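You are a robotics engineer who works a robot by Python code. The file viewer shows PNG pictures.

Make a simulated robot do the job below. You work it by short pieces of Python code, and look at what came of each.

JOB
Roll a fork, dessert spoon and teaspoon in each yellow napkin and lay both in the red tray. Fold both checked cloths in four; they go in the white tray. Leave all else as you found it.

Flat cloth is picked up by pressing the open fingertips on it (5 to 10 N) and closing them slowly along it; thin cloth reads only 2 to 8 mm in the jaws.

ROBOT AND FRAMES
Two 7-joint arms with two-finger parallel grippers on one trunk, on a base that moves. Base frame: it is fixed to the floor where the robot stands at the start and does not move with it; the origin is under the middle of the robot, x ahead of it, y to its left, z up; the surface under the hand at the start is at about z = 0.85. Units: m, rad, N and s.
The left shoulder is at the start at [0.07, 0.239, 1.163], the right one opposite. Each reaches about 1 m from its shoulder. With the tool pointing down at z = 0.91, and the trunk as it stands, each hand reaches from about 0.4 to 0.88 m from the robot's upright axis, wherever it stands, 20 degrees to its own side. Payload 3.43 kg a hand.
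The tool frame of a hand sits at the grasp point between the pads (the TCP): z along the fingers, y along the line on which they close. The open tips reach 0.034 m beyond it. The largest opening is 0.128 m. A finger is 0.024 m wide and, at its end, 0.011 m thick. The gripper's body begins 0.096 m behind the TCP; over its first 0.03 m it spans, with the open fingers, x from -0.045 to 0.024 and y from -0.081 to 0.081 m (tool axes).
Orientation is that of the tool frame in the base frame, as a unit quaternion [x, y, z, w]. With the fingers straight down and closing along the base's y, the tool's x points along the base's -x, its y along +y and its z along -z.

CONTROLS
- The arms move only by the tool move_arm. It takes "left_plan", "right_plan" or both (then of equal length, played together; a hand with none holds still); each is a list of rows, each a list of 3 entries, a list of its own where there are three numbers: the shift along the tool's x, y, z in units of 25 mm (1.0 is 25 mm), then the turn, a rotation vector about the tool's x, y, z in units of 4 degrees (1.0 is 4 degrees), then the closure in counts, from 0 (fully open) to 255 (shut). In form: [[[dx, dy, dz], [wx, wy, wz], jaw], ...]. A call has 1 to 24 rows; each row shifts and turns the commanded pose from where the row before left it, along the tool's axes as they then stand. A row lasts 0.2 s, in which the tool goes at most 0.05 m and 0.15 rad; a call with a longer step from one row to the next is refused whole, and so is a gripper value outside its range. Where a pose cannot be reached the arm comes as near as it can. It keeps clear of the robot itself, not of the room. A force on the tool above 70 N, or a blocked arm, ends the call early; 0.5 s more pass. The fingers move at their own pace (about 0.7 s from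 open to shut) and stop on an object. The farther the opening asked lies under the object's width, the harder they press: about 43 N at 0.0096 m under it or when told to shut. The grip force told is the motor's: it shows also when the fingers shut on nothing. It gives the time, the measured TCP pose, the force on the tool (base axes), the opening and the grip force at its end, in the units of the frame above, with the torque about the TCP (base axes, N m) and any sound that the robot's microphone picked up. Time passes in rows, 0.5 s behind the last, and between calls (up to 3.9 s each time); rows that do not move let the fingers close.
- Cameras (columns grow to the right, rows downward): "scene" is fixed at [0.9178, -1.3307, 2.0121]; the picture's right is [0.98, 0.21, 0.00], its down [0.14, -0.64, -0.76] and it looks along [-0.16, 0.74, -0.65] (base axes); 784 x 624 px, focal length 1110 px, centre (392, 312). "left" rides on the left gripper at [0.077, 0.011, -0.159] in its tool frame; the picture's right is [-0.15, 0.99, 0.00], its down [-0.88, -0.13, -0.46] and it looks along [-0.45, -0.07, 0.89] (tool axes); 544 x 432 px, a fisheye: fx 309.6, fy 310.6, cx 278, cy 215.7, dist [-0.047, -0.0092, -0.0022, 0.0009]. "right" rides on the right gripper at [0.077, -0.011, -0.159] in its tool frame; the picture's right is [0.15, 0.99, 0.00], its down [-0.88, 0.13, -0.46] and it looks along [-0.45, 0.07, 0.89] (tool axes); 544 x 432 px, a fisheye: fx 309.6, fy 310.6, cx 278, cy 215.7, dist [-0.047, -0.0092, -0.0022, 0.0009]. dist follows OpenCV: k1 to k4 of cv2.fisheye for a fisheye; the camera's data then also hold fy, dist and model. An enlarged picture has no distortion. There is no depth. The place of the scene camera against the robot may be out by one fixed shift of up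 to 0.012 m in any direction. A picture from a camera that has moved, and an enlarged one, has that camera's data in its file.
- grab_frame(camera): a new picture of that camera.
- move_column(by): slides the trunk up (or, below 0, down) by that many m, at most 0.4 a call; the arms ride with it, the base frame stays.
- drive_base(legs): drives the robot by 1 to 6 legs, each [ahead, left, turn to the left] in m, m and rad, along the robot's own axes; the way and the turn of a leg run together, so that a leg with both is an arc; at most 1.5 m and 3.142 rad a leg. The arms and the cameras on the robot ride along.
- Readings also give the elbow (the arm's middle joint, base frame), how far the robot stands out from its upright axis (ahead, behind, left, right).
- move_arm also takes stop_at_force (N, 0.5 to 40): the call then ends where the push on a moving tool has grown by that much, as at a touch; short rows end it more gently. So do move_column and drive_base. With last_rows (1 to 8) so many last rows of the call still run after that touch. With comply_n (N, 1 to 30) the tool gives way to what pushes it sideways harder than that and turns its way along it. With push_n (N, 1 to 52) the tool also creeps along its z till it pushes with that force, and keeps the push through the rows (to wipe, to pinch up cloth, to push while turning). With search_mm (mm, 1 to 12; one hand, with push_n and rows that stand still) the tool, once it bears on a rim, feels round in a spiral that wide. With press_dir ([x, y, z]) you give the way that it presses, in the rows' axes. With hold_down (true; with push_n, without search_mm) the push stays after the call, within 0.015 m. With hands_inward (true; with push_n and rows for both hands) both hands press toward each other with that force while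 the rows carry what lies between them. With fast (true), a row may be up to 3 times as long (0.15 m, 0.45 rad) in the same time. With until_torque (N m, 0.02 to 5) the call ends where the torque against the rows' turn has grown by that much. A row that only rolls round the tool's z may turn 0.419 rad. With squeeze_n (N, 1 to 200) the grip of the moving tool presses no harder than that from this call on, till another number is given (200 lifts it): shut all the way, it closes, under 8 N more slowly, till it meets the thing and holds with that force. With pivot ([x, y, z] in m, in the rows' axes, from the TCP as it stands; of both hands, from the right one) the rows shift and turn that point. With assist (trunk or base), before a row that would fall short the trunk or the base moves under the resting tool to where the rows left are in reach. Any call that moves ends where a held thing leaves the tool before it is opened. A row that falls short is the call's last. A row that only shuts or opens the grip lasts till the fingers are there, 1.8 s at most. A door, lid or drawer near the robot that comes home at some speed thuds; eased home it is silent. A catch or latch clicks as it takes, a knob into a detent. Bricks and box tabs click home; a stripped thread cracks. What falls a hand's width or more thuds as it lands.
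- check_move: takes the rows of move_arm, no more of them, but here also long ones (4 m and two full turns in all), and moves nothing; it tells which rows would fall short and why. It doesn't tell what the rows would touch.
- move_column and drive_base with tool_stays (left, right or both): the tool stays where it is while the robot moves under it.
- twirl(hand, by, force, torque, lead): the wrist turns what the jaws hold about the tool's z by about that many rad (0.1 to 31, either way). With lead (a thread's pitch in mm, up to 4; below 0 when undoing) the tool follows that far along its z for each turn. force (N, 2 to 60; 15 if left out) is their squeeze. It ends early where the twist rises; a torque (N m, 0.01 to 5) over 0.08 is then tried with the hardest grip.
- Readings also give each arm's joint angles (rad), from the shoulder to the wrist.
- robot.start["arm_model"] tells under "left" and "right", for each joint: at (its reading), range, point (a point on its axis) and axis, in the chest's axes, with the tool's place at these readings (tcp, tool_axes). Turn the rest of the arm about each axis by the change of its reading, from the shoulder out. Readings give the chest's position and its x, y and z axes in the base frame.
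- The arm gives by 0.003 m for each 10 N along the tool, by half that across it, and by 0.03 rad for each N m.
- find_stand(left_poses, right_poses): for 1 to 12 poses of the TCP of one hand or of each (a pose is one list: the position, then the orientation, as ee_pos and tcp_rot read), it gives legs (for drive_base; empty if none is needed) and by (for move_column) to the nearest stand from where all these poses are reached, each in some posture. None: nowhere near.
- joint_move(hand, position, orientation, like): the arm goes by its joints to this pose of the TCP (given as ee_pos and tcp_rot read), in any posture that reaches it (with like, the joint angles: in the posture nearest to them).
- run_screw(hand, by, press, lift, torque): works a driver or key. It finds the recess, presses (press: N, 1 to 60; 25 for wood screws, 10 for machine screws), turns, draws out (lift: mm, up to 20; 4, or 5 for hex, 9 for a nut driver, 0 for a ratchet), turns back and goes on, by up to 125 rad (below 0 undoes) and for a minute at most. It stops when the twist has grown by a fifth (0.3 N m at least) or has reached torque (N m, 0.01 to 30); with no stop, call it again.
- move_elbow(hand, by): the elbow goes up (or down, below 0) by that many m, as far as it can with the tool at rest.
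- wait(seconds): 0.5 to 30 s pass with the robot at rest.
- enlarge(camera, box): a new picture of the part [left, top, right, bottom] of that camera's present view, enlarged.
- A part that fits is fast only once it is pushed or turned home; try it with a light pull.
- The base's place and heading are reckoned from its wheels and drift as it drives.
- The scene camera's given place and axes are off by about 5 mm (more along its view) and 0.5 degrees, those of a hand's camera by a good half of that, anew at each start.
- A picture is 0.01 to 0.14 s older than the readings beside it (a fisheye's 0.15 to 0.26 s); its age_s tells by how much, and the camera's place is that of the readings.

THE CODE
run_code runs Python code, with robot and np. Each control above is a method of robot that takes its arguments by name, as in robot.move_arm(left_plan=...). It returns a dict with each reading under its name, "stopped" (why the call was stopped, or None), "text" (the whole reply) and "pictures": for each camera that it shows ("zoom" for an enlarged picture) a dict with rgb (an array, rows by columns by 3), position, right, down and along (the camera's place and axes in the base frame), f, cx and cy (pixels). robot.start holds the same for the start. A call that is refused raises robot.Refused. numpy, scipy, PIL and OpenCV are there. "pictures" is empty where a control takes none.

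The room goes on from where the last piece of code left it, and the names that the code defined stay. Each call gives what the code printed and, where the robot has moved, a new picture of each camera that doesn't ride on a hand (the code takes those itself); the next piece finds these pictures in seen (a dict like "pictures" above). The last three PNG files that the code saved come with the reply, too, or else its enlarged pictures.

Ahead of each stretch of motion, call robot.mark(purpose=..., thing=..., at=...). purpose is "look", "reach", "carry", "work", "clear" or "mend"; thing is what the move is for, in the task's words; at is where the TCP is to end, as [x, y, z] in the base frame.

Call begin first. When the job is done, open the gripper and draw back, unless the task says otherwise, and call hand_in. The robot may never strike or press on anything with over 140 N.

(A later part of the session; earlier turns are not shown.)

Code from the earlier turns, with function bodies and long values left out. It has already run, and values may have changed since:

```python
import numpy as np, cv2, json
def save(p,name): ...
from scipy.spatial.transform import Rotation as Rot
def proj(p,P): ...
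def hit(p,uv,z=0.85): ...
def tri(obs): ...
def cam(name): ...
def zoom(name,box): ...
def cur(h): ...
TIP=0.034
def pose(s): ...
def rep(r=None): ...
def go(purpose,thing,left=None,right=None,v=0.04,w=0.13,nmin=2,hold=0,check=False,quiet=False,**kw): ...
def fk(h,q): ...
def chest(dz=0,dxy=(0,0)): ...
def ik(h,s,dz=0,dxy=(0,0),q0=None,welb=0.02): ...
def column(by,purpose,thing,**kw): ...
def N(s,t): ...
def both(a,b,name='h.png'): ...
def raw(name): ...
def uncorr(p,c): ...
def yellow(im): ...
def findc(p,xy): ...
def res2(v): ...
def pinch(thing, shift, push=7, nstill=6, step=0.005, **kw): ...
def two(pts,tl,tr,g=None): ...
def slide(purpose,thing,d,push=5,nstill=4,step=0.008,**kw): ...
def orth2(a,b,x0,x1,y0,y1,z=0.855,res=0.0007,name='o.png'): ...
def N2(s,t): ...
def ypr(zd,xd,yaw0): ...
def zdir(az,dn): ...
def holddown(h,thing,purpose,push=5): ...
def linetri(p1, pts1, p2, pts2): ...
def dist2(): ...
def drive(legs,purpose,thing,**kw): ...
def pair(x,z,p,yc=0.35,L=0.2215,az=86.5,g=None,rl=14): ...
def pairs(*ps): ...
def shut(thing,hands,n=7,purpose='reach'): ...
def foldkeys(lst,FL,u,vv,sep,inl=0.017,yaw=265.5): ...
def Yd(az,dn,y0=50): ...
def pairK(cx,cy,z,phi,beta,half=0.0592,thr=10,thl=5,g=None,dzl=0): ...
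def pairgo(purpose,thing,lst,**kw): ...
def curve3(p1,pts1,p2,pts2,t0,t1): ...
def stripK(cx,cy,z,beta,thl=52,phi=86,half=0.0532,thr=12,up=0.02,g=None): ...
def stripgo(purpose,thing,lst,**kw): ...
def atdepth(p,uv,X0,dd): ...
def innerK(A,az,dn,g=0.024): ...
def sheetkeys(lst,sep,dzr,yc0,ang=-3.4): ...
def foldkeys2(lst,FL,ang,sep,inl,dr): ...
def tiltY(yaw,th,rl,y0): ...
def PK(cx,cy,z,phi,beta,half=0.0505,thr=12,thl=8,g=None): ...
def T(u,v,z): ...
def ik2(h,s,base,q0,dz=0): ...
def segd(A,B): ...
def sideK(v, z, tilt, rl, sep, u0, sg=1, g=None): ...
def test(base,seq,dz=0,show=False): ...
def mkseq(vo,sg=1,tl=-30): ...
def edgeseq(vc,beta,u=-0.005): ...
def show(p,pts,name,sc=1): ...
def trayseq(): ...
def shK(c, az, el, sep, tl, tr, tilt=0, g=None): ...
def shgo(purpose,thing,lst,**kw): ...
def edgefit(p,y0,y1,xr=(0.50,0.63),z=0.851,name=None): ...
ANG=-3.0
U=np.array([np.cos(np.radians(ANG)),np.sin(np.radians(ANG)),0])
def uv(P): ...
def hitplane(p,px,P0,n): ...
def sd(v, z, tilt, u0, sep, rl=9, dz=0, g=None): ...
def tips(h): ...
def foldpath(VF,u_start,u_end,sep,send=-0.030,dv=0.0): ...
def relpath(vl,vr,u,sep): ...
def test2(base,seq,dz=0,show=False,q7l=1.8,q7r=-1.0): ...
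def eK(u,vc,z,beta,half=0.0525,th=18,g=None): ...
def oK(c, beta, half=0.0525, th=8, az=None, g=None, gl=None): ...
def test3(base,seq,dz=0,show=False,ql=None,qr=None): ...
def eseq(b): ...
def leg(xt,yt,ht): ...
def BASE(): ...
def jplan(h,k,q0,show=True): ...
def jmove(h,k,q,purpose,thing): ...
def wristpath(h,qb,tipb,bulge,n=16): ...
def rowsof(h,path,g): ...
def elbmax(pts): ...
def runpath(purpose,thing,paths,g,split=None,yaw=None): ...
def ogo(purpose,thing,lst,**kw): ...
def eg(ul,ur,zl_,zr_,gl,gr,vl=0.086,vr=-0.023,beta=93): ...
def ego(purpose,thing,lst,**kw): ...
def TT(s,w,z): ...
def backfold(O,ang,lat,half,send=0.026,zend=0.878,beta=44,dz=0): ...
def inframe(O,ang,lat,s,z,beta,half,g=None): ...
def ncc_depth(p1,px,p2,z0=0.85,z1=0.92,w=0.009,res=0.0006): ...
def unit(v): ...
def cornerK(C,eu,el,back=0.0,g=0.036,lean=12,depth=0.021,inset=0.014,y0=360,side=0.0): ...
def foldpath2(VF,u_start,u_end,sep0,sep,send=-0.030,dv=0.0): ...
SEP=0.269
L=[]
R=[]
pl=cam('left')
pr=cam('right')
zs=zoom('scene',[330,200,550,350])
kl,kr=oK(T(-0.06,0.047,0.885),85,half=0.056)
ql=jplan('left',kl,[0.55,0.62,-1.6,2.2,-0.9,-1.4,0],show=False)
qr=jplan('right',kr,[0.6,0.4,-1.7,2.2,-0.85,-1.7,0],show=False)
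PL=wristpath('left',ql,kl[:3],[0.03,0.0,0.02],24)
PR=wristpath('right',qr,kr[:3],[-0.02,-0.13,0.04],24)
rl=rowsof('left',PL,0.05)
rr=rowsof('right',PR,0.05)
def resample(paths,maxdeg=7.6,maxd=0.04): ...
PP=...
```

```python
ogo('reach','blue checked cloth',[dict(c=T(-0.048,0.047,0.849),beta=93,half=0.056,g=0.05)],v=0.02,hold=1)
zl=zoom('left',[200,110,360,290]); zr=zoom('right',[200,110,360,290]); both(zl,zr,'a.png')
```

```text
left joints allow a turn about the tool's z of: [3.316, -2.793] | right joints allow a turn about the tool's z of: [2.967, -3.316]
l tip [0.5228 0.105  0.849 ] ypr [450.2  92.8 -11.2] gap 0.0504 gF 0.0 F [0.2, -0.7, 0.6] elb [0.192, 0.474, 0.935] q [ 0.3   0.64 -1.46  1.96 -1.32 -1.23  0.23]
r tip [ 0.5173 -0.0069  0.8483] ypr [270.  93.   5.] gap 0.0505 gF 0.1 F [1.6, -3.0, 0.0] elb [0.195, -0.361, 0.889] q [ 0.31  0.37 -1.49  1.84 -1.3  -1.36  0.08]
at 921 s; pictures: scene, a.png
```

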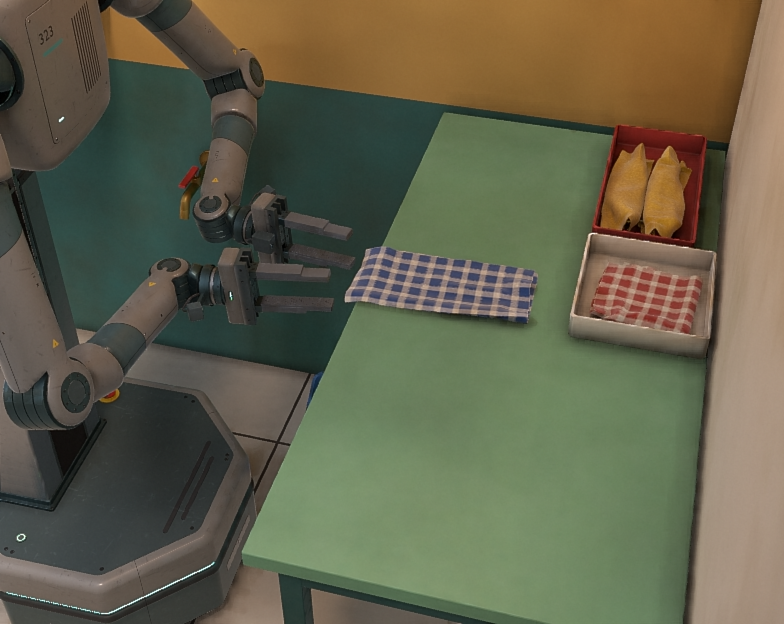

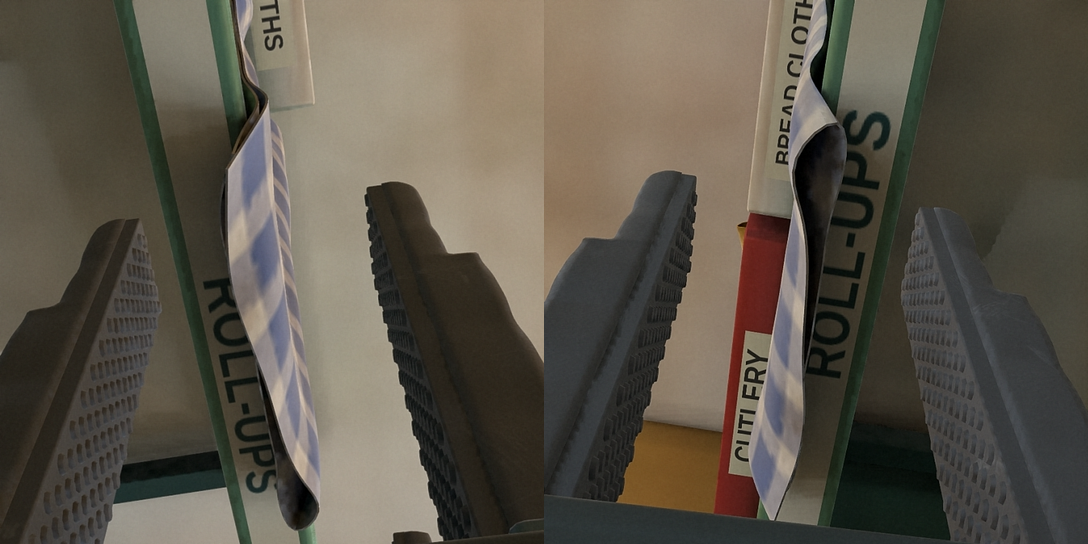

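```python
for n_,a,b in [('top corner',(228,168),(232,520)),('spine',(297,529),(293,124)),('S',(262,495),(333,112)),('R',(204,281),(297,378))]:
    c=tri([(zl,a),(zr,b)]); print(n_,np.round(uv(c[0]),4),np.round(c[1],4))
for px in [(223,200),(226,165),(235,290)]:
    print(np.round(uv(hitplane(zl,px,T(-0.017,0,0),U)),4))
print(np.round(uv(hitplane(zr,(301,150),T(-0.017,0,0),U)),4),np.round(uv(hitplane(zr,(248,175),T(-0.02,0,0),U)),4))
```

```text
top corner [-0.0243  0.1131  0.8419] [0.0012 0.0012]
spine [-0.0188 -0.0271  0.8432] [0.0006 0.0006]
S [-0.002  -0.0254  0.8325] [0.0004 0.0004]
R [-8.000e-04  6.710e-02  8.279e-01] [0.001 0.001]
[-0.017   0.1009  0.84  ]
[-0.017   0.1107  0.8425]
[-0.017   0.0725  0.8385]
[-0.017  -0.0197  0.8393] [-0.02   -0.0118  0.8519]
at 921 s; pictures: none, as the robot has not moved
```

```python
VL,VR=0.100,-0.017
def eb(ul,ur,zl_,zr_,gl,gr): return eg(ul,ur,zl_,zr_,gl,gr,VL,VR)
ego('reach','blue checked cloth',[eb(-0.03,-0.03,0.851,0.851,0.05,0.05),eb(-0.005,-0.005,0.852,0.852,0.048,0.048)],v=0.012,quiet=True)
ego('reach','blue checked cloth',[eb(-0.005,-0.005,0.855,0.855,0.040,0.040),eb(-0.007,-0.007,0.858,0.858,0.030,0.030),eb(-0.005,-0.005,0.860,0.860,0.022,0.022)],v=0.004,hold=1)
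zl=zoom('left',[220,130,340,270]); zr=zoom('right',[220,120,340,260]); both(zl,zr,'a.png'); zs=zoom('scene',[320,225,410,320]); save(zs,'b.png')
```

```text
left joints allow a turn about the tool's z of: [3.665, -2.967] | right joints allow a turn about the tool's z of: [2.967, -3.491]
l tip [0.5663 0.1005 0.8597] ypr [450.3  93.  -10.9] gap 0.0224 gF 0.0 F [0.5, -0.8, 0.3] elb [0.218, 0.466, 0.939] q [ 0.37  0.62 -1.43  1.93 -1.24 -1.19  0.22]
r tip [ 0.5597 -0.0165  0.8595] ypr [270.2  92.8   5.1] gap 0.0225 gF 0.0 F [1.9, -3.3, 0.1] elb [0.221, -0.368, 0.9] q [ 0.38  0.39 -1.45  1.83 -1.22 -1.32  0.08]
at 923 s; pictures: scene, a.png, b.png
```

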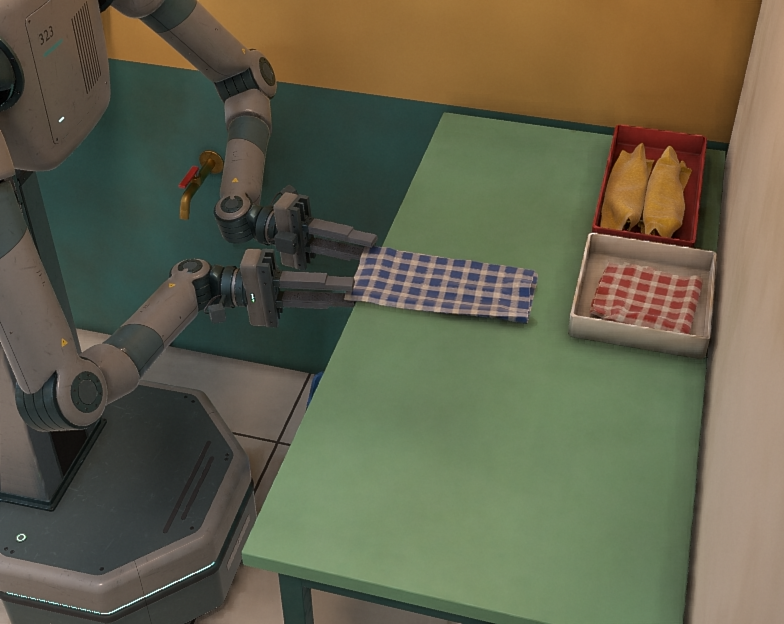

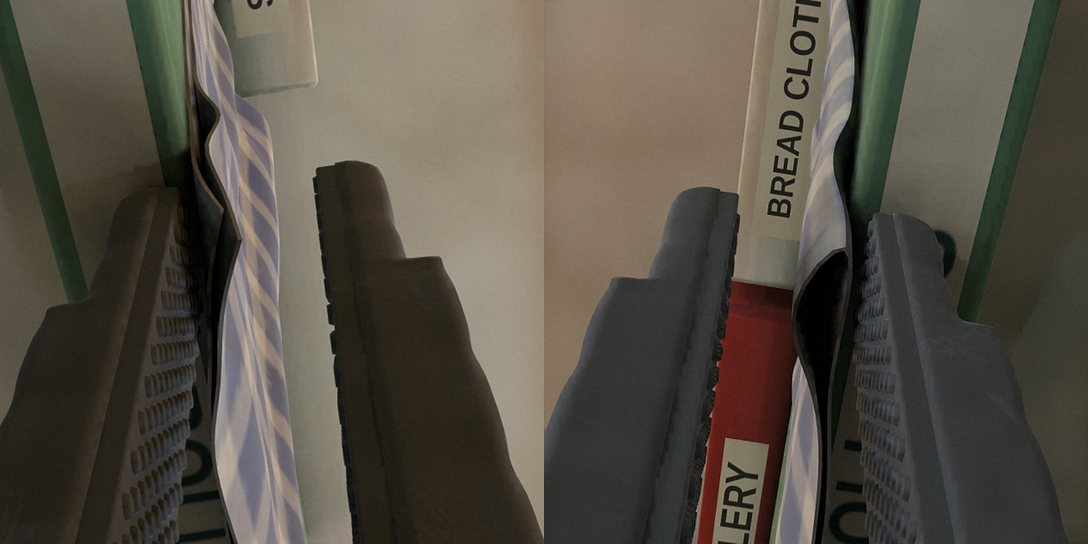

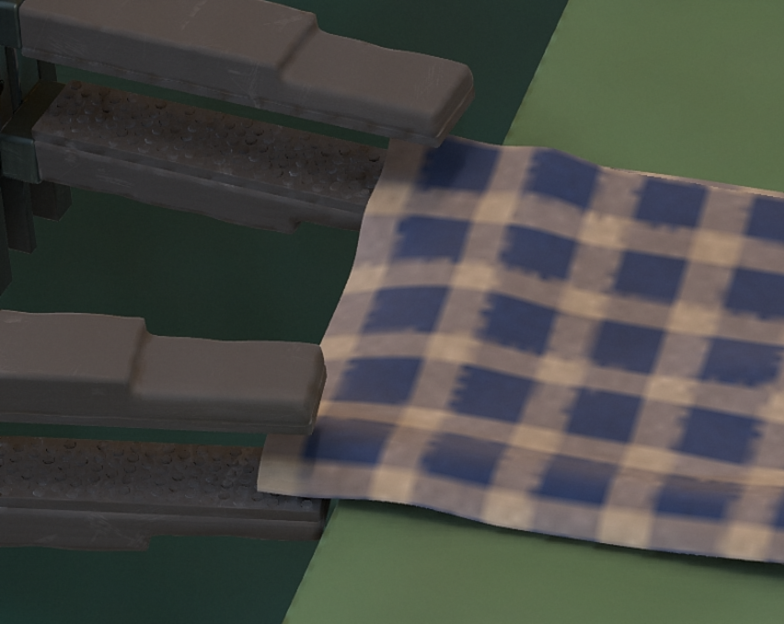

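```python
ego('reach','blue checked cloth',[eb(-0.0045,-0.0045,0.8545,0.8545,0.0,0.0)],nmin=3,hold=3)
HB=0.0583
lst=[dict(c=T(0.0,0.0415,0.885),beta=90,half=HB),dict(c=T(0.035,0.0415,0.97),beta=72,half=HB),dict(c=T(0.10,0.04,1.07),beta=54,half=HB),dict(c=T(0.15,0.037,1.155),beta=42,half=HB)]
ogo('carry','blue checked cloth',lst,v=0.03,hold=2)
pl=cam('left'); pr=cam('right'); zl=zoom('left',[125,90,285,250]); zr=zoom('right',[280,100,440,260]); both(zl,zr,'a.png'); zs=zoom('scene',[380,90,560,330]); save(zs,'b.png')
```

```text
left joints allow a turn about the tool's z of: [3.665, -2.793] | right joints allow a turn about the tool's z of: [2.967, -3.491]
l tip [0.5663 0.0998 0.855 ] ypr [450.2  92.8 -11.4] gap 0.0022 gF 36.8 F [0.4, -0.6, 0.4] elb [0.218, 0.466, 0.939] q [ 0.37  0.62 -1.43  1.92 -1.25 -1.18  0.24]
r tip [ 0.5608 -0.0167  0.8546] ypr [270.2  92.7   5.1] gap 0.0021 gF 43.5 F [1.8, -2.8, 0.4] elb [0.22, -0.367, 0.9] q [ 0.38  0.38 -1.45  1.82 -1.23 -1.32  0.09]
left joints allow a turn about the tool's z of: [2.793, -3.84] | right joints allow a turn about the tool's z of: [3.665, -3.491]
l tip [0.721  0.0878 1.1558] ypr [447.8  42.   -9.8] gap 0.0022 gF 36.6 F [-0.5, -0.2, 1.1] elb [0.46, 0.407, 1.174] q [ 1.25  0.46 -0.91  1.98  0.8  -1.74 -0.53]
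r tip [ 0.7127 -0.0291  1.1562] ypr [267.8  42.6   6.1] gap 0.002 gF 43.3 F [0.9, -1.1, 0.7] elb [0.465, -0.301, 1.128] q [ 1.15  0.2  -0.78  1.93  0.55 -1.95 -0.57]
at 930 s; pictures: scene, a.png, b.png
```

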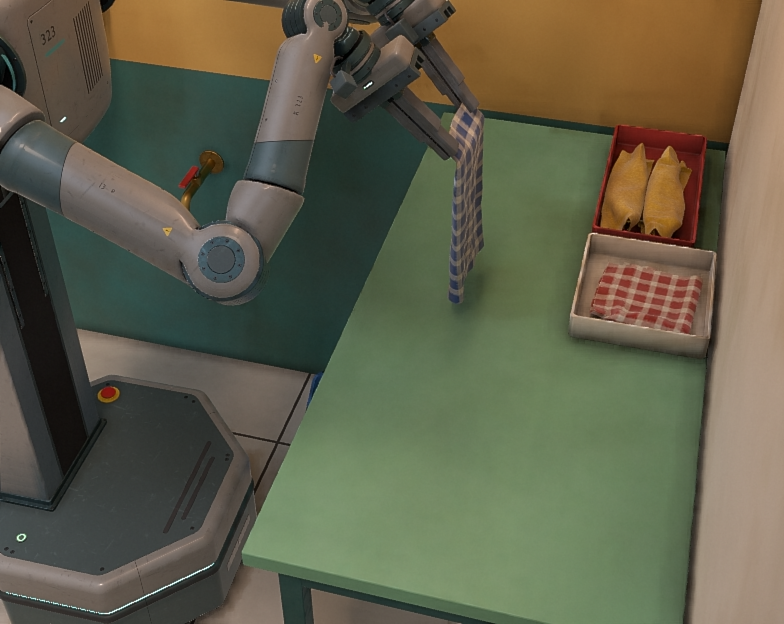

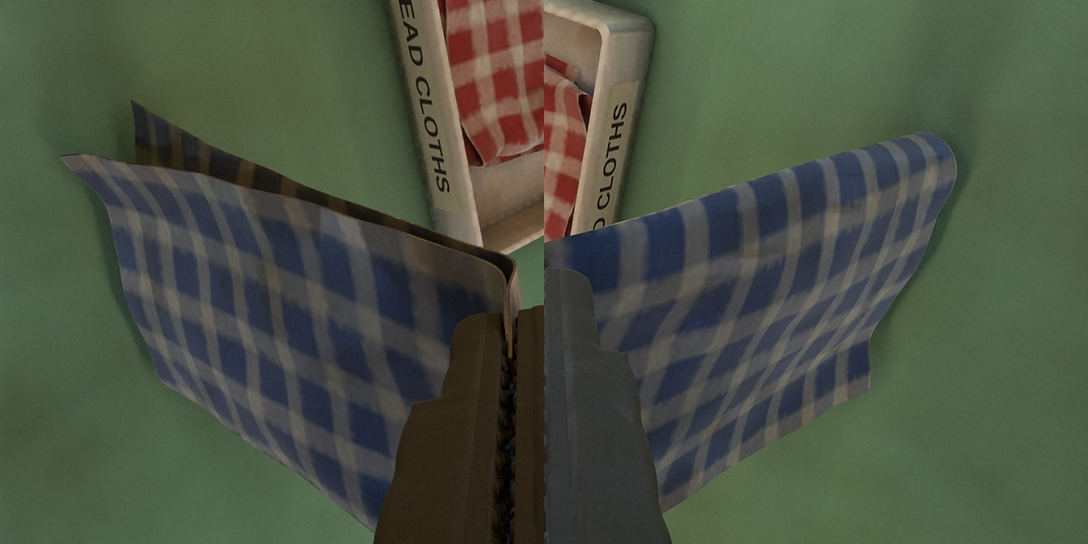

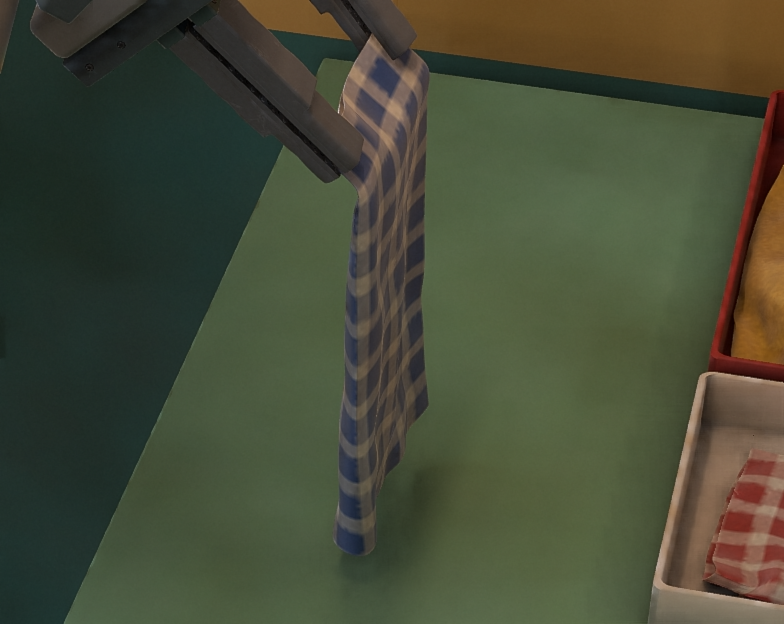

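```python
drive([leg(0.172,-0.088,np.radians(10))],'carry','blue checked cloth')
pl=cam('left'); pr=cam('right'); orth2(pl,pr,0.86,1.16,-0.10,0.22,z=0.894,res=0.0006,name='o.png')
```

```text
l tip [0.8636 0.1259 1.156 ] ypr [455.8  42.8  -2.5] gap 0.0022 gF 37.3 F [-0.1, -0.1, 1.2] elb [0.548, 0.391, 1.174] q [ 1.25  0.46 -0.91  1.98  0.8  -1.74 -0.53]
r tip [0.8768 0.0091 1.1569] ypr [275.8  41.4  13.3] gap 0.002 gF 42.7 F [1.2, -0.9, 0.7] elb [0.685, -0.304, 1.128] q [ 1.15  0.2  -0.78  1.94  0.55 -1.96 -0.57]
[0.1725, -0.0851, 0.166]
at 933 s; pictures: scene, o.png
```

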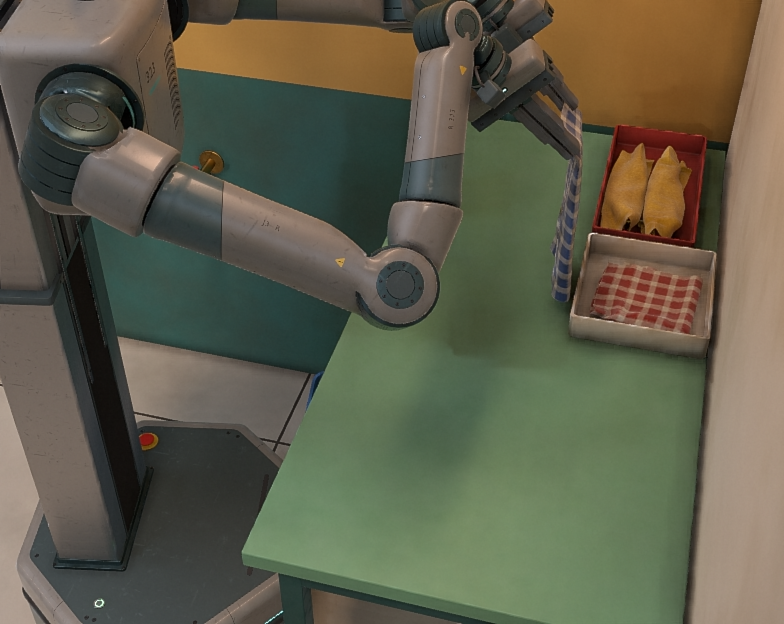

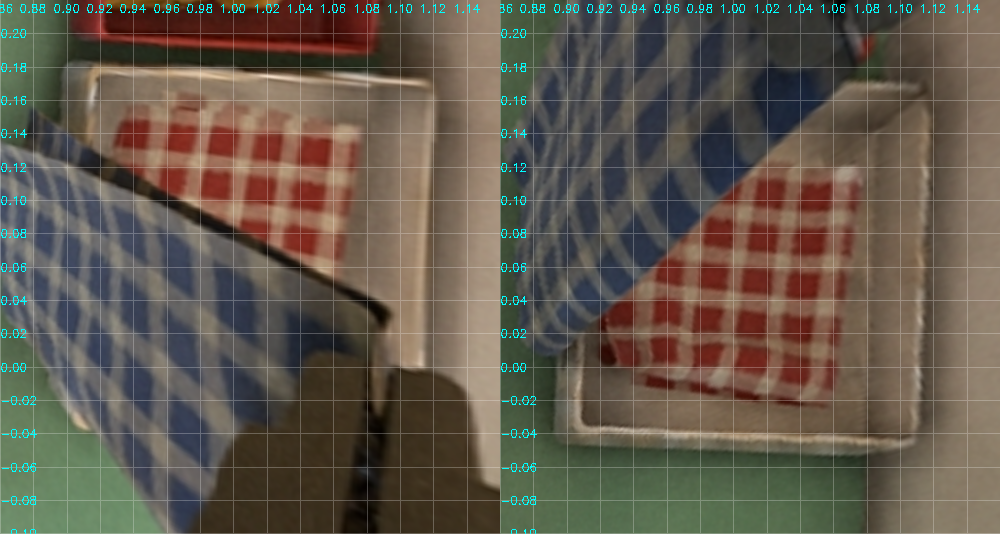

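```python
TC=np.array([1.013,0.067,0]); W0=-0.006
fw=[(-0.122,1.14,42),(-0.065,1.12,42),(-0.005,1.088,42),(0.045,1.05,43),(0.079,1.015,44)]
ogo('carry','blue checked cloth',[dict(c=TT(s,W0,z),beta=b,half=HB) for s,z,b in fw],v=0.016,hold=4)
pl=cam('left'); pr=cam('right'); both(pl,pr,'b.png'); zs=zoom('scene',[550,190,740,380]); save(zs,'a.png'); orth2(pl,pr,0.88,1.14,-0.07,0.19,z=0.87,res=0.0005,name='o.png')
```

```text
left joints allow a turn about the tool's z of: [1.92, -4.887] | right joints allow a turn about the tool's z of: [3.665, -2.793]
l tip [1.0948 0.1149 1.0154] ypr [447.8  43.8  -9.9] gap 0.0022 gF 37.0 F [0.1, -0.3, 1.0] elb [0.594, 0.281, 1.155] q [ 1.23  0.18 -0.96  0.99  0.8  -1.03 -1.19]
r tip [ 1.0889e+00 -1.0000e-03  1.0152e+00] ypr [267.6  44.1   6. ] gap 0.002 gF 42.6 F [1.8, -0.9, -0.2] elb [0.688, -0.288, 1.139] q [ 1.19  0.17 -1.    1.16  0.44 -1.3  -0.6 ]
at 940 s; pictures: scene, b.png, a.png, o.png
```

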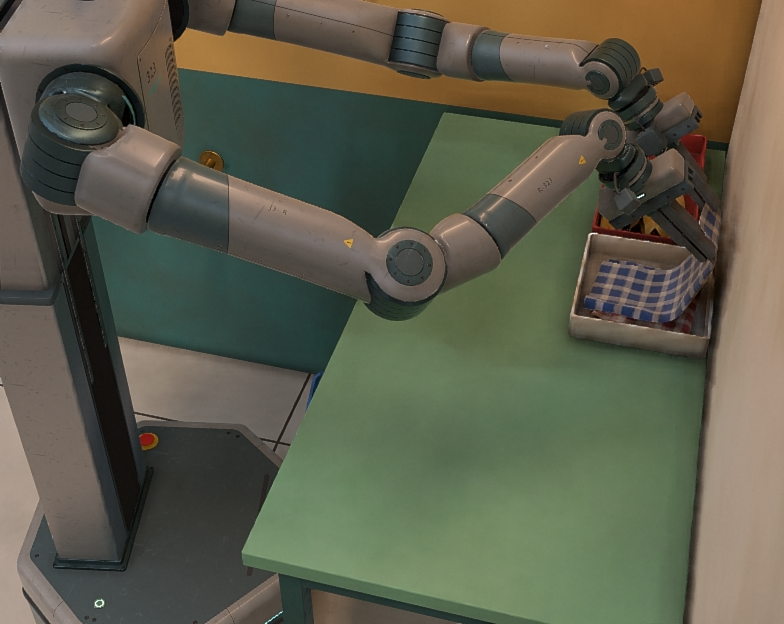

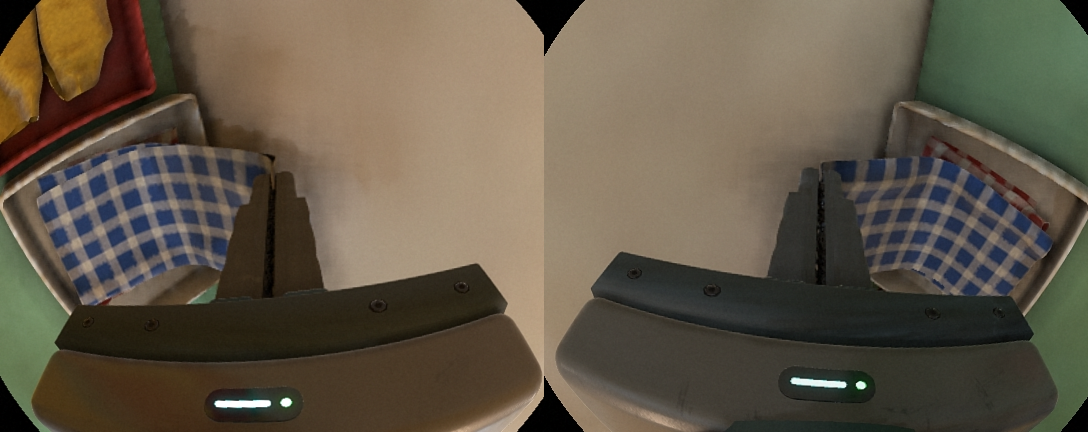

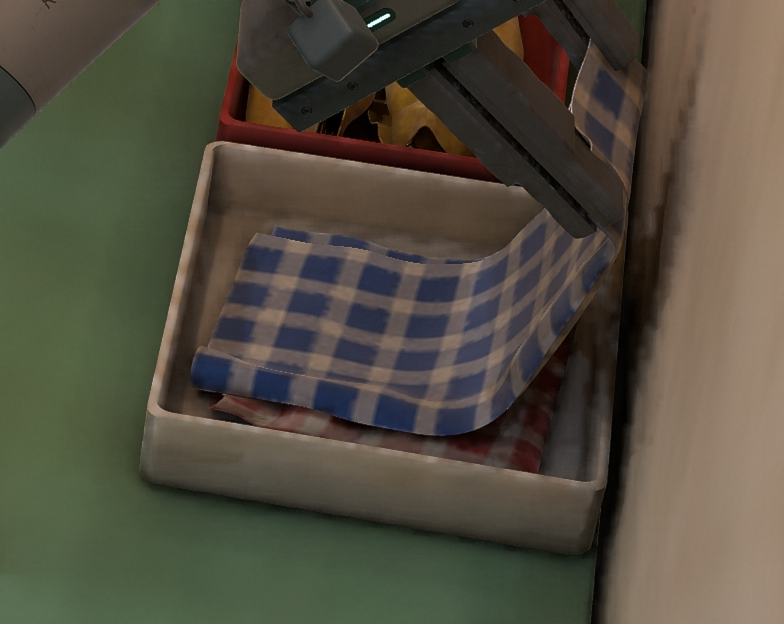

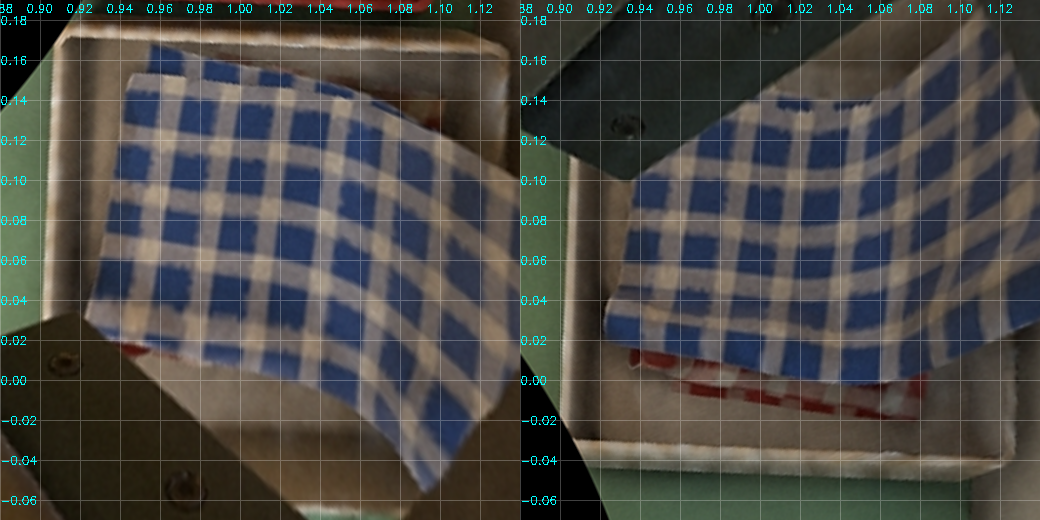

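```python
zl=zoom('left',[20,130,170,320]); zr=zoom('right',[400,170,530,310]); both(zl,zr,'b.png')
for n_,a,p2,b in [('upper corner',(254,235),pl,(38,199)),('lower corner',(274,228),pl,(39,179)),('tube end top',(198,348),pr,(508,243)),]:
    c=tri([(zs,a),(p2,b)]); print(n_,np.round(c[0],4),np.round(c[1],4))
for px in [(262,352),(305,360),(380,335),(300,290),(370,290),(225,370),(395,410)]: print(px,ncc_depth(zs,px,pr,0.85,0.91,w=0.011))
```

```text
upper corner [0.9469 0.1484 0.8566] [0.0014 0.0014]
lower corner [0.9567 0.1631 0.8512] [0.0013 0.0013]
tube end top [0.9262 0.0138 0.8893] [0.0007 0.0007]
(262, 352) (array([0.9583, 0.0607, 0.853 ]), 0.69)
(305, 360) (array([0.9793, 0.0588, 0.853 ]), 0.8)
(380, 335) (array([1.0146, 0.0891, 0.85  ]), 0.82)
(300, 290) (array([0.9739, 0.1153, 0.851 ]), 0.82)
(370, 290) (array([1.0083, 0.1236, 0.85  ]), 0.73)
(225, 370) (array([0.9411, 0.0242, 0.869 ]), 0.84)
(395, 410) (array([1.0224, 0.0146, 0.866 ]), 0.84)
at 940 s; pictures: b.png
```

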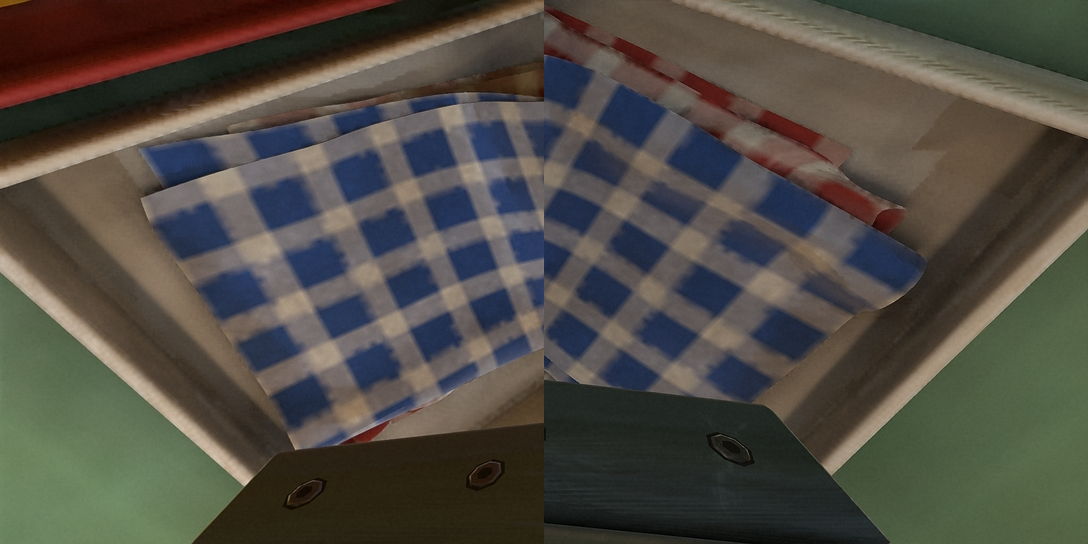

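```python
for X in [(0.957,0.085),(0.98,0.057),(1.015,0.085),(0.952,0.06),(1.04,0.05),(0.95,0.03),(1.0,0.025)]:
    px=proj(pr,[X[0],X[1],0.868]); print(X,ncc_depth(pr,px,pl,0.855,0.895,w=0.012))
for z_ in (0.862,0.868): print(np.round(hit(zl,(141,199),z_),4),np.round(hit(zl,(139,148),z_),4))
print(np.round(hit(zr,(381,262),0.878),4),np.round(hit(zr,(355,300),0.885),4))
```

```text
(0.957, 0.085) (array([0.9567, 0.0915, 0.858 ]), 0.99)
(0.98, 0.057) (array([0.9805, 0.0619, 0.859 ]), 0.99)
(1.015, 0.085) (array([1.0169, 0.0921, 0.857 ]), 0.98)
(0.952, 0.06) (array([0.9515, 0.0656, 0.858 ]), 0.99)
(1.04, 0.05) (array([1.04 , 0.05 , 0.868]), 0.69)
(0.95, 0.03) (array([0.9502, 0.0282, 0.872 ]), 0.76)
(1.0, 0.025) (array([0.9993, 0.0224, 0.874 ]), 0.89)
[0.9447 0.151  0.862 ] [0.9545 0.1667 0.862 ]
[0.9455 0.1524 0.868 ] [0.9551 0.1678 0.868 ]
[0.924  0.0171 0.878 ] [0.9241 0.0289 0.885 ]
at 940 s; pictures: none, as the robot has not moved
```

```python
OB=(0.924,0.019); AB=-10.0
BF=[]
for s,z,k,b in [(0.150,0.975,0.35,43),(0.11,0.963,0.75,42),(0.075,0.941,1,40),(0.043,0.906,1,38),(0.028,0.887,1,37)]:
    d=inframe(OB,AB,0.069,s,z,b,HB); d['az']=90+ANG+(AB-ANG)*k; BF.append(d)
print([np.round(d['c'],3) for d in BF])
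ogo('work','blue checked cloth',BF,v=0.016,hold=2)
pl=cam('left'); pr=cam('right'); zl=zoom('left',[190,80,380,270]); zr=zoom('right',[180,80,370,270]); both(zl,zr,'b.png'); zs=zoom('scene',[565,225,725,360]); save(zs,'a.png'); orth2(pl,pr,0.88,1.14,-0.07,0.19,z=0.865,res=0.0005,name='o.png')
```

```text
[array([1.084, 0.061, 0.975]), array([1.044, 0.068, 0.963]), array([1.01 , 0.074, 0.941]), array([0.978, 0.079, 0.906]), array([0.964, 0.082, 0.887])]
left joints allow a turn about the tool's z of: [2.094, -4.538] | right joints allow a turn about the tool's z of: [2.443, -3.665]
l tip [0.9729 0.1402 0.8868] ypr [441.7  35.3 -13.8] gap 0.0022 gF 37.0 F [0.2, -0.4, 1.0] elb [0.518, 0.359, 1.068] q [ 0.98  0.4  -0.98  1.35  0.85 -1.08 -1.21]
r tip [0.9535 0.0244 0.8865] ypr [262.2  37.9   1.8] gap 0.002 gF 43.1 F [1.2, -1.4, 0.6] elb [0.643, -0.288, 1.046] q [ 0.96  0.16 -1.08  1.44  0.3  -1.51 -0.28]
at 943 s; pictures: scene, b.png, a.png, o.png
```

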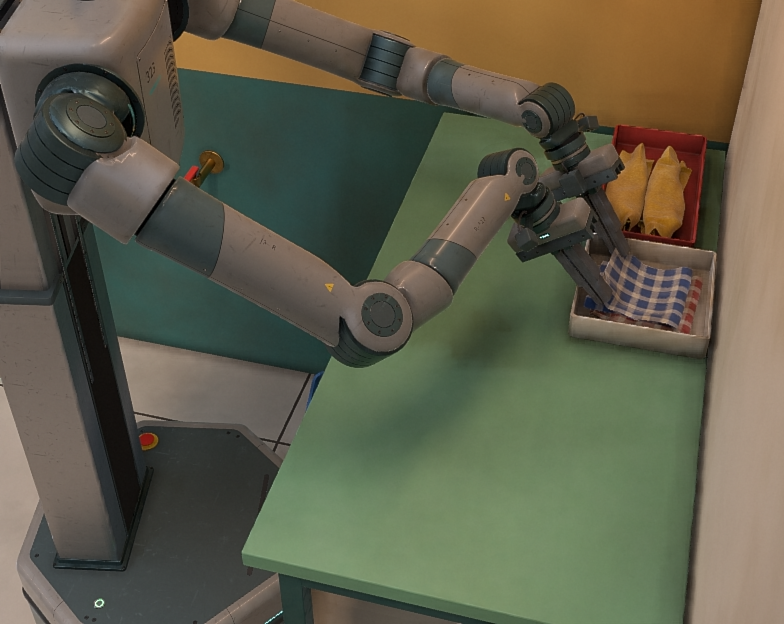

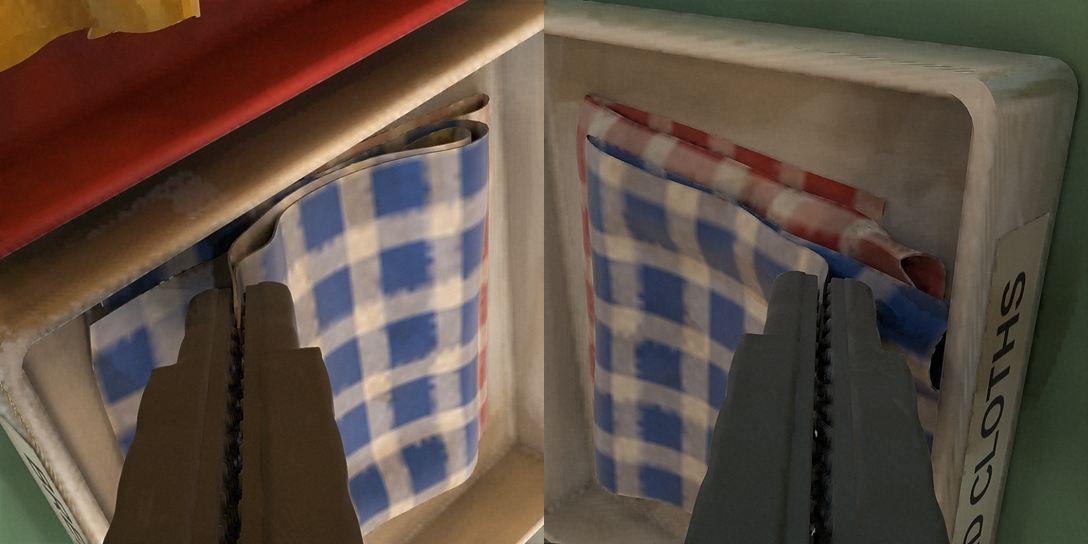

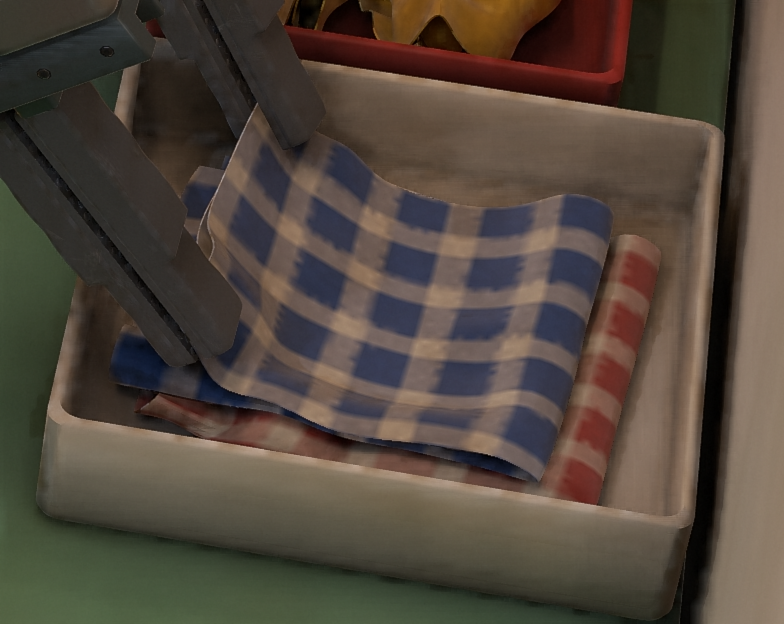

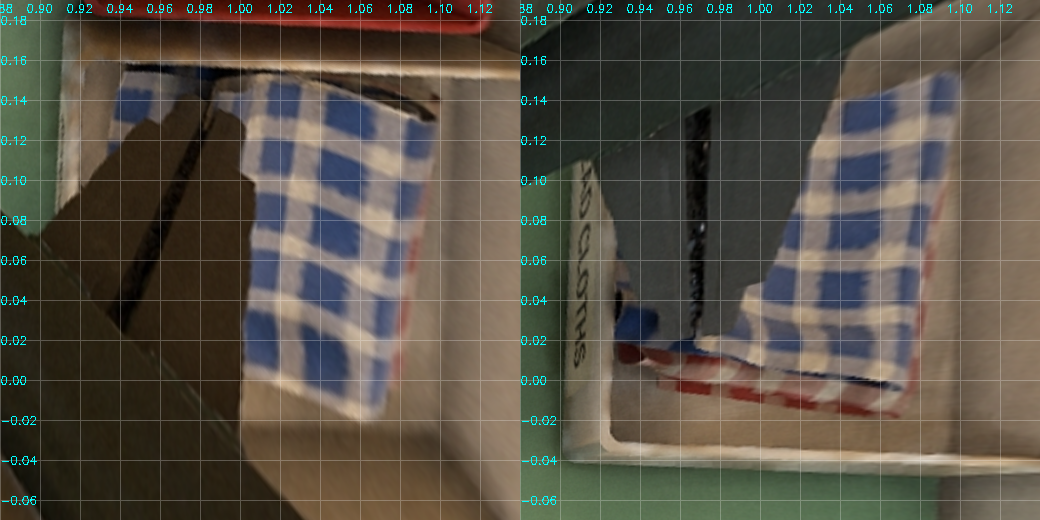

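```python
ogo('clear','blue checked cloth',[inframe(OB,AB,0.069,0.028,0.887,37,HB,0.013)],nmin=3,quiet=True)
ogo('clear','blue checked cloth',[inframe(OB,AB,0.069,0.014,0.902,37,HB,0.013),inframe(OB,AB,0.069,-0.005,0.93,37,HB+0.002,0.014),inframe(OB,AB,0.069,-0.06,1.02,42,0.075,0.03)],v=0.02,hold=2)
pl=cam('left'); pr=cam('right'); zl=zoom('left',[170,50,370,250]); zr=zoom('right',[190,50,390,250]); both(zl,zr,'b.png'); zs=zoom('scene',[565,225,725,360]); save(zs,'a.png'); orth2(pl,pr,0.88,1.14,-0.07,0.19,z=0.866,res=0.0005,name='o.png')
```

```text
left joints allow a turn about the tool's z of: [3.142, -4.538] | right joints allow a turn about the tool's z of: [2.269, -3.84]
l tip [0.8902 0.1701 1.0192] ypr [442.1  40.3 -14.4] gap 0.0284 gF 0.1 F [0.3, -0.6, 0.6] elb [0.475, 0.44, 1.102] q [ 1.    0.62 -0.89  1.83  0.89 -1.29 -1.02]
r tip [0.8642 0.0229 1.0207] ypr [262.5  42.3   1.4] gap 0.0309 gF 0.0 F [1.5, -1.0, -0.1] elb [0.659, -0.289, 1.073] q [ 1.03  0.16 -1.05  1.86  0.3  -1.93 -0.2 ]
at 948 s; pictures: scene, b.png, a.png, o.png
```

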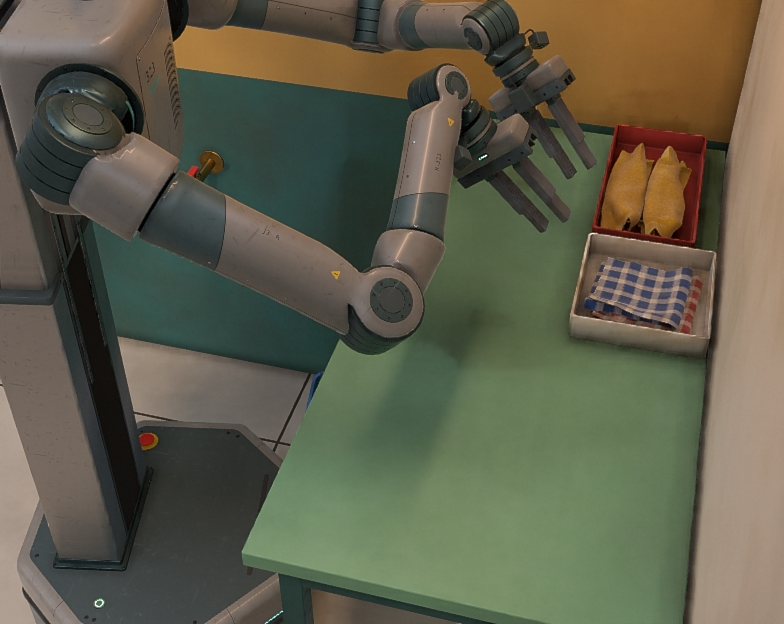

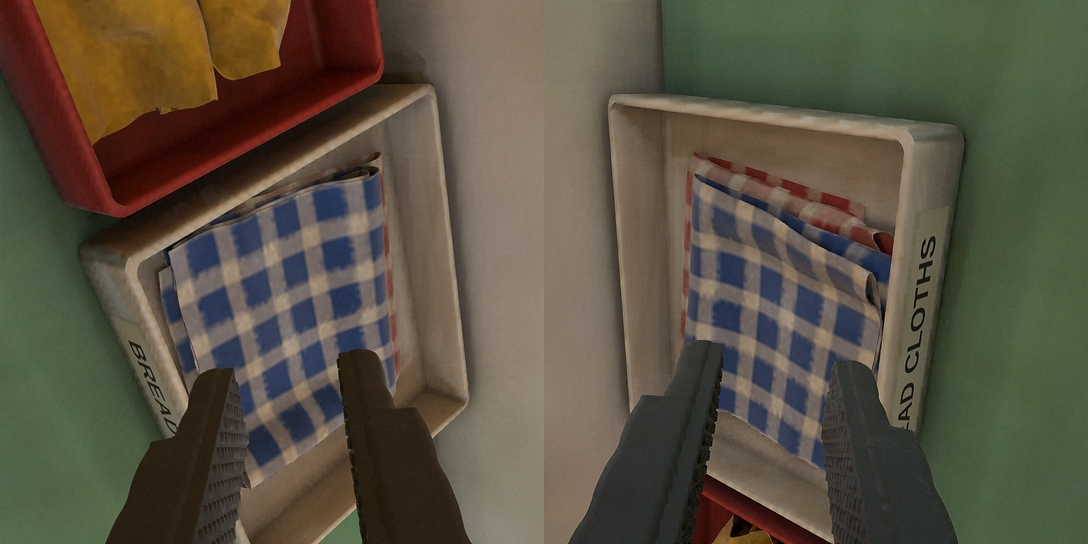

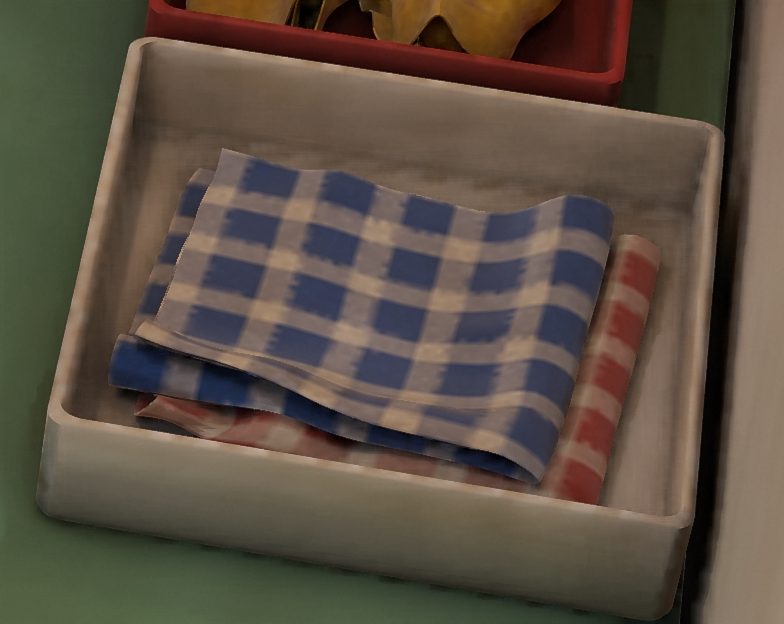

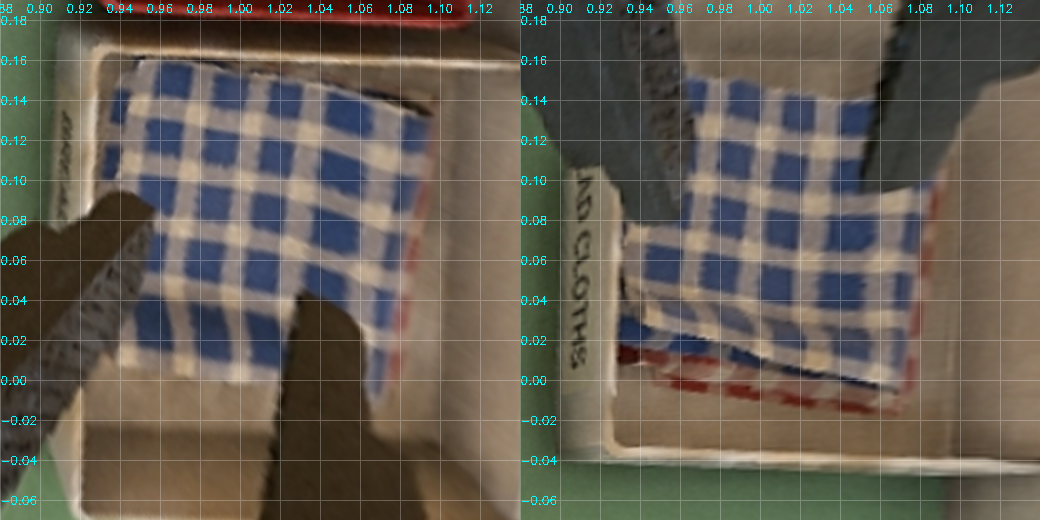

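```python
ogo('clear','checked cloths',[dict(c=np.array([0.80,0.07,1.07]),beta=55,half=0.11,th=16,az=88,g=0.10)],v=0.035,hold=2)
ps=cam('scene'); both(robot.start['pictures']['scene'],ps,'a.png')
zs=zoom('scene',[555,110,745,370]); save(zs,'b.png'); pl=cam('left'); pr=cam('right'); both(pl,pr,'c.png')
```

```text
left joints allow a turn about the tool's z of: [3.491, -4.189] | right joints allow a turn about the tool's z of: [2.269, -4.189]
l tip [0.8036 0.1801 1.0702] ypr [448.6  54.9 -17.8] gap 0.0997 gF 0.0 F [0.2, -0.8, 0.9] elb [0.387, 0.496, 1.085] q [ 0.81  0.82 -0.76  2.23  0.75 -1.16 -0.81]
r tip [ 0.7956 -0.0399  1.0694] ypr [268.7  55.6  14.3] gap 0.0998 gF 0.1 F [2.0, -1.4, 0.4] elb [0.642, -0.399, 1.06] q [ 0.96  0.42 -1.09  2.36  0.21 -1.87 -0.24]
at 950 s; pictures: scene, a.png, b.png, c.png
```

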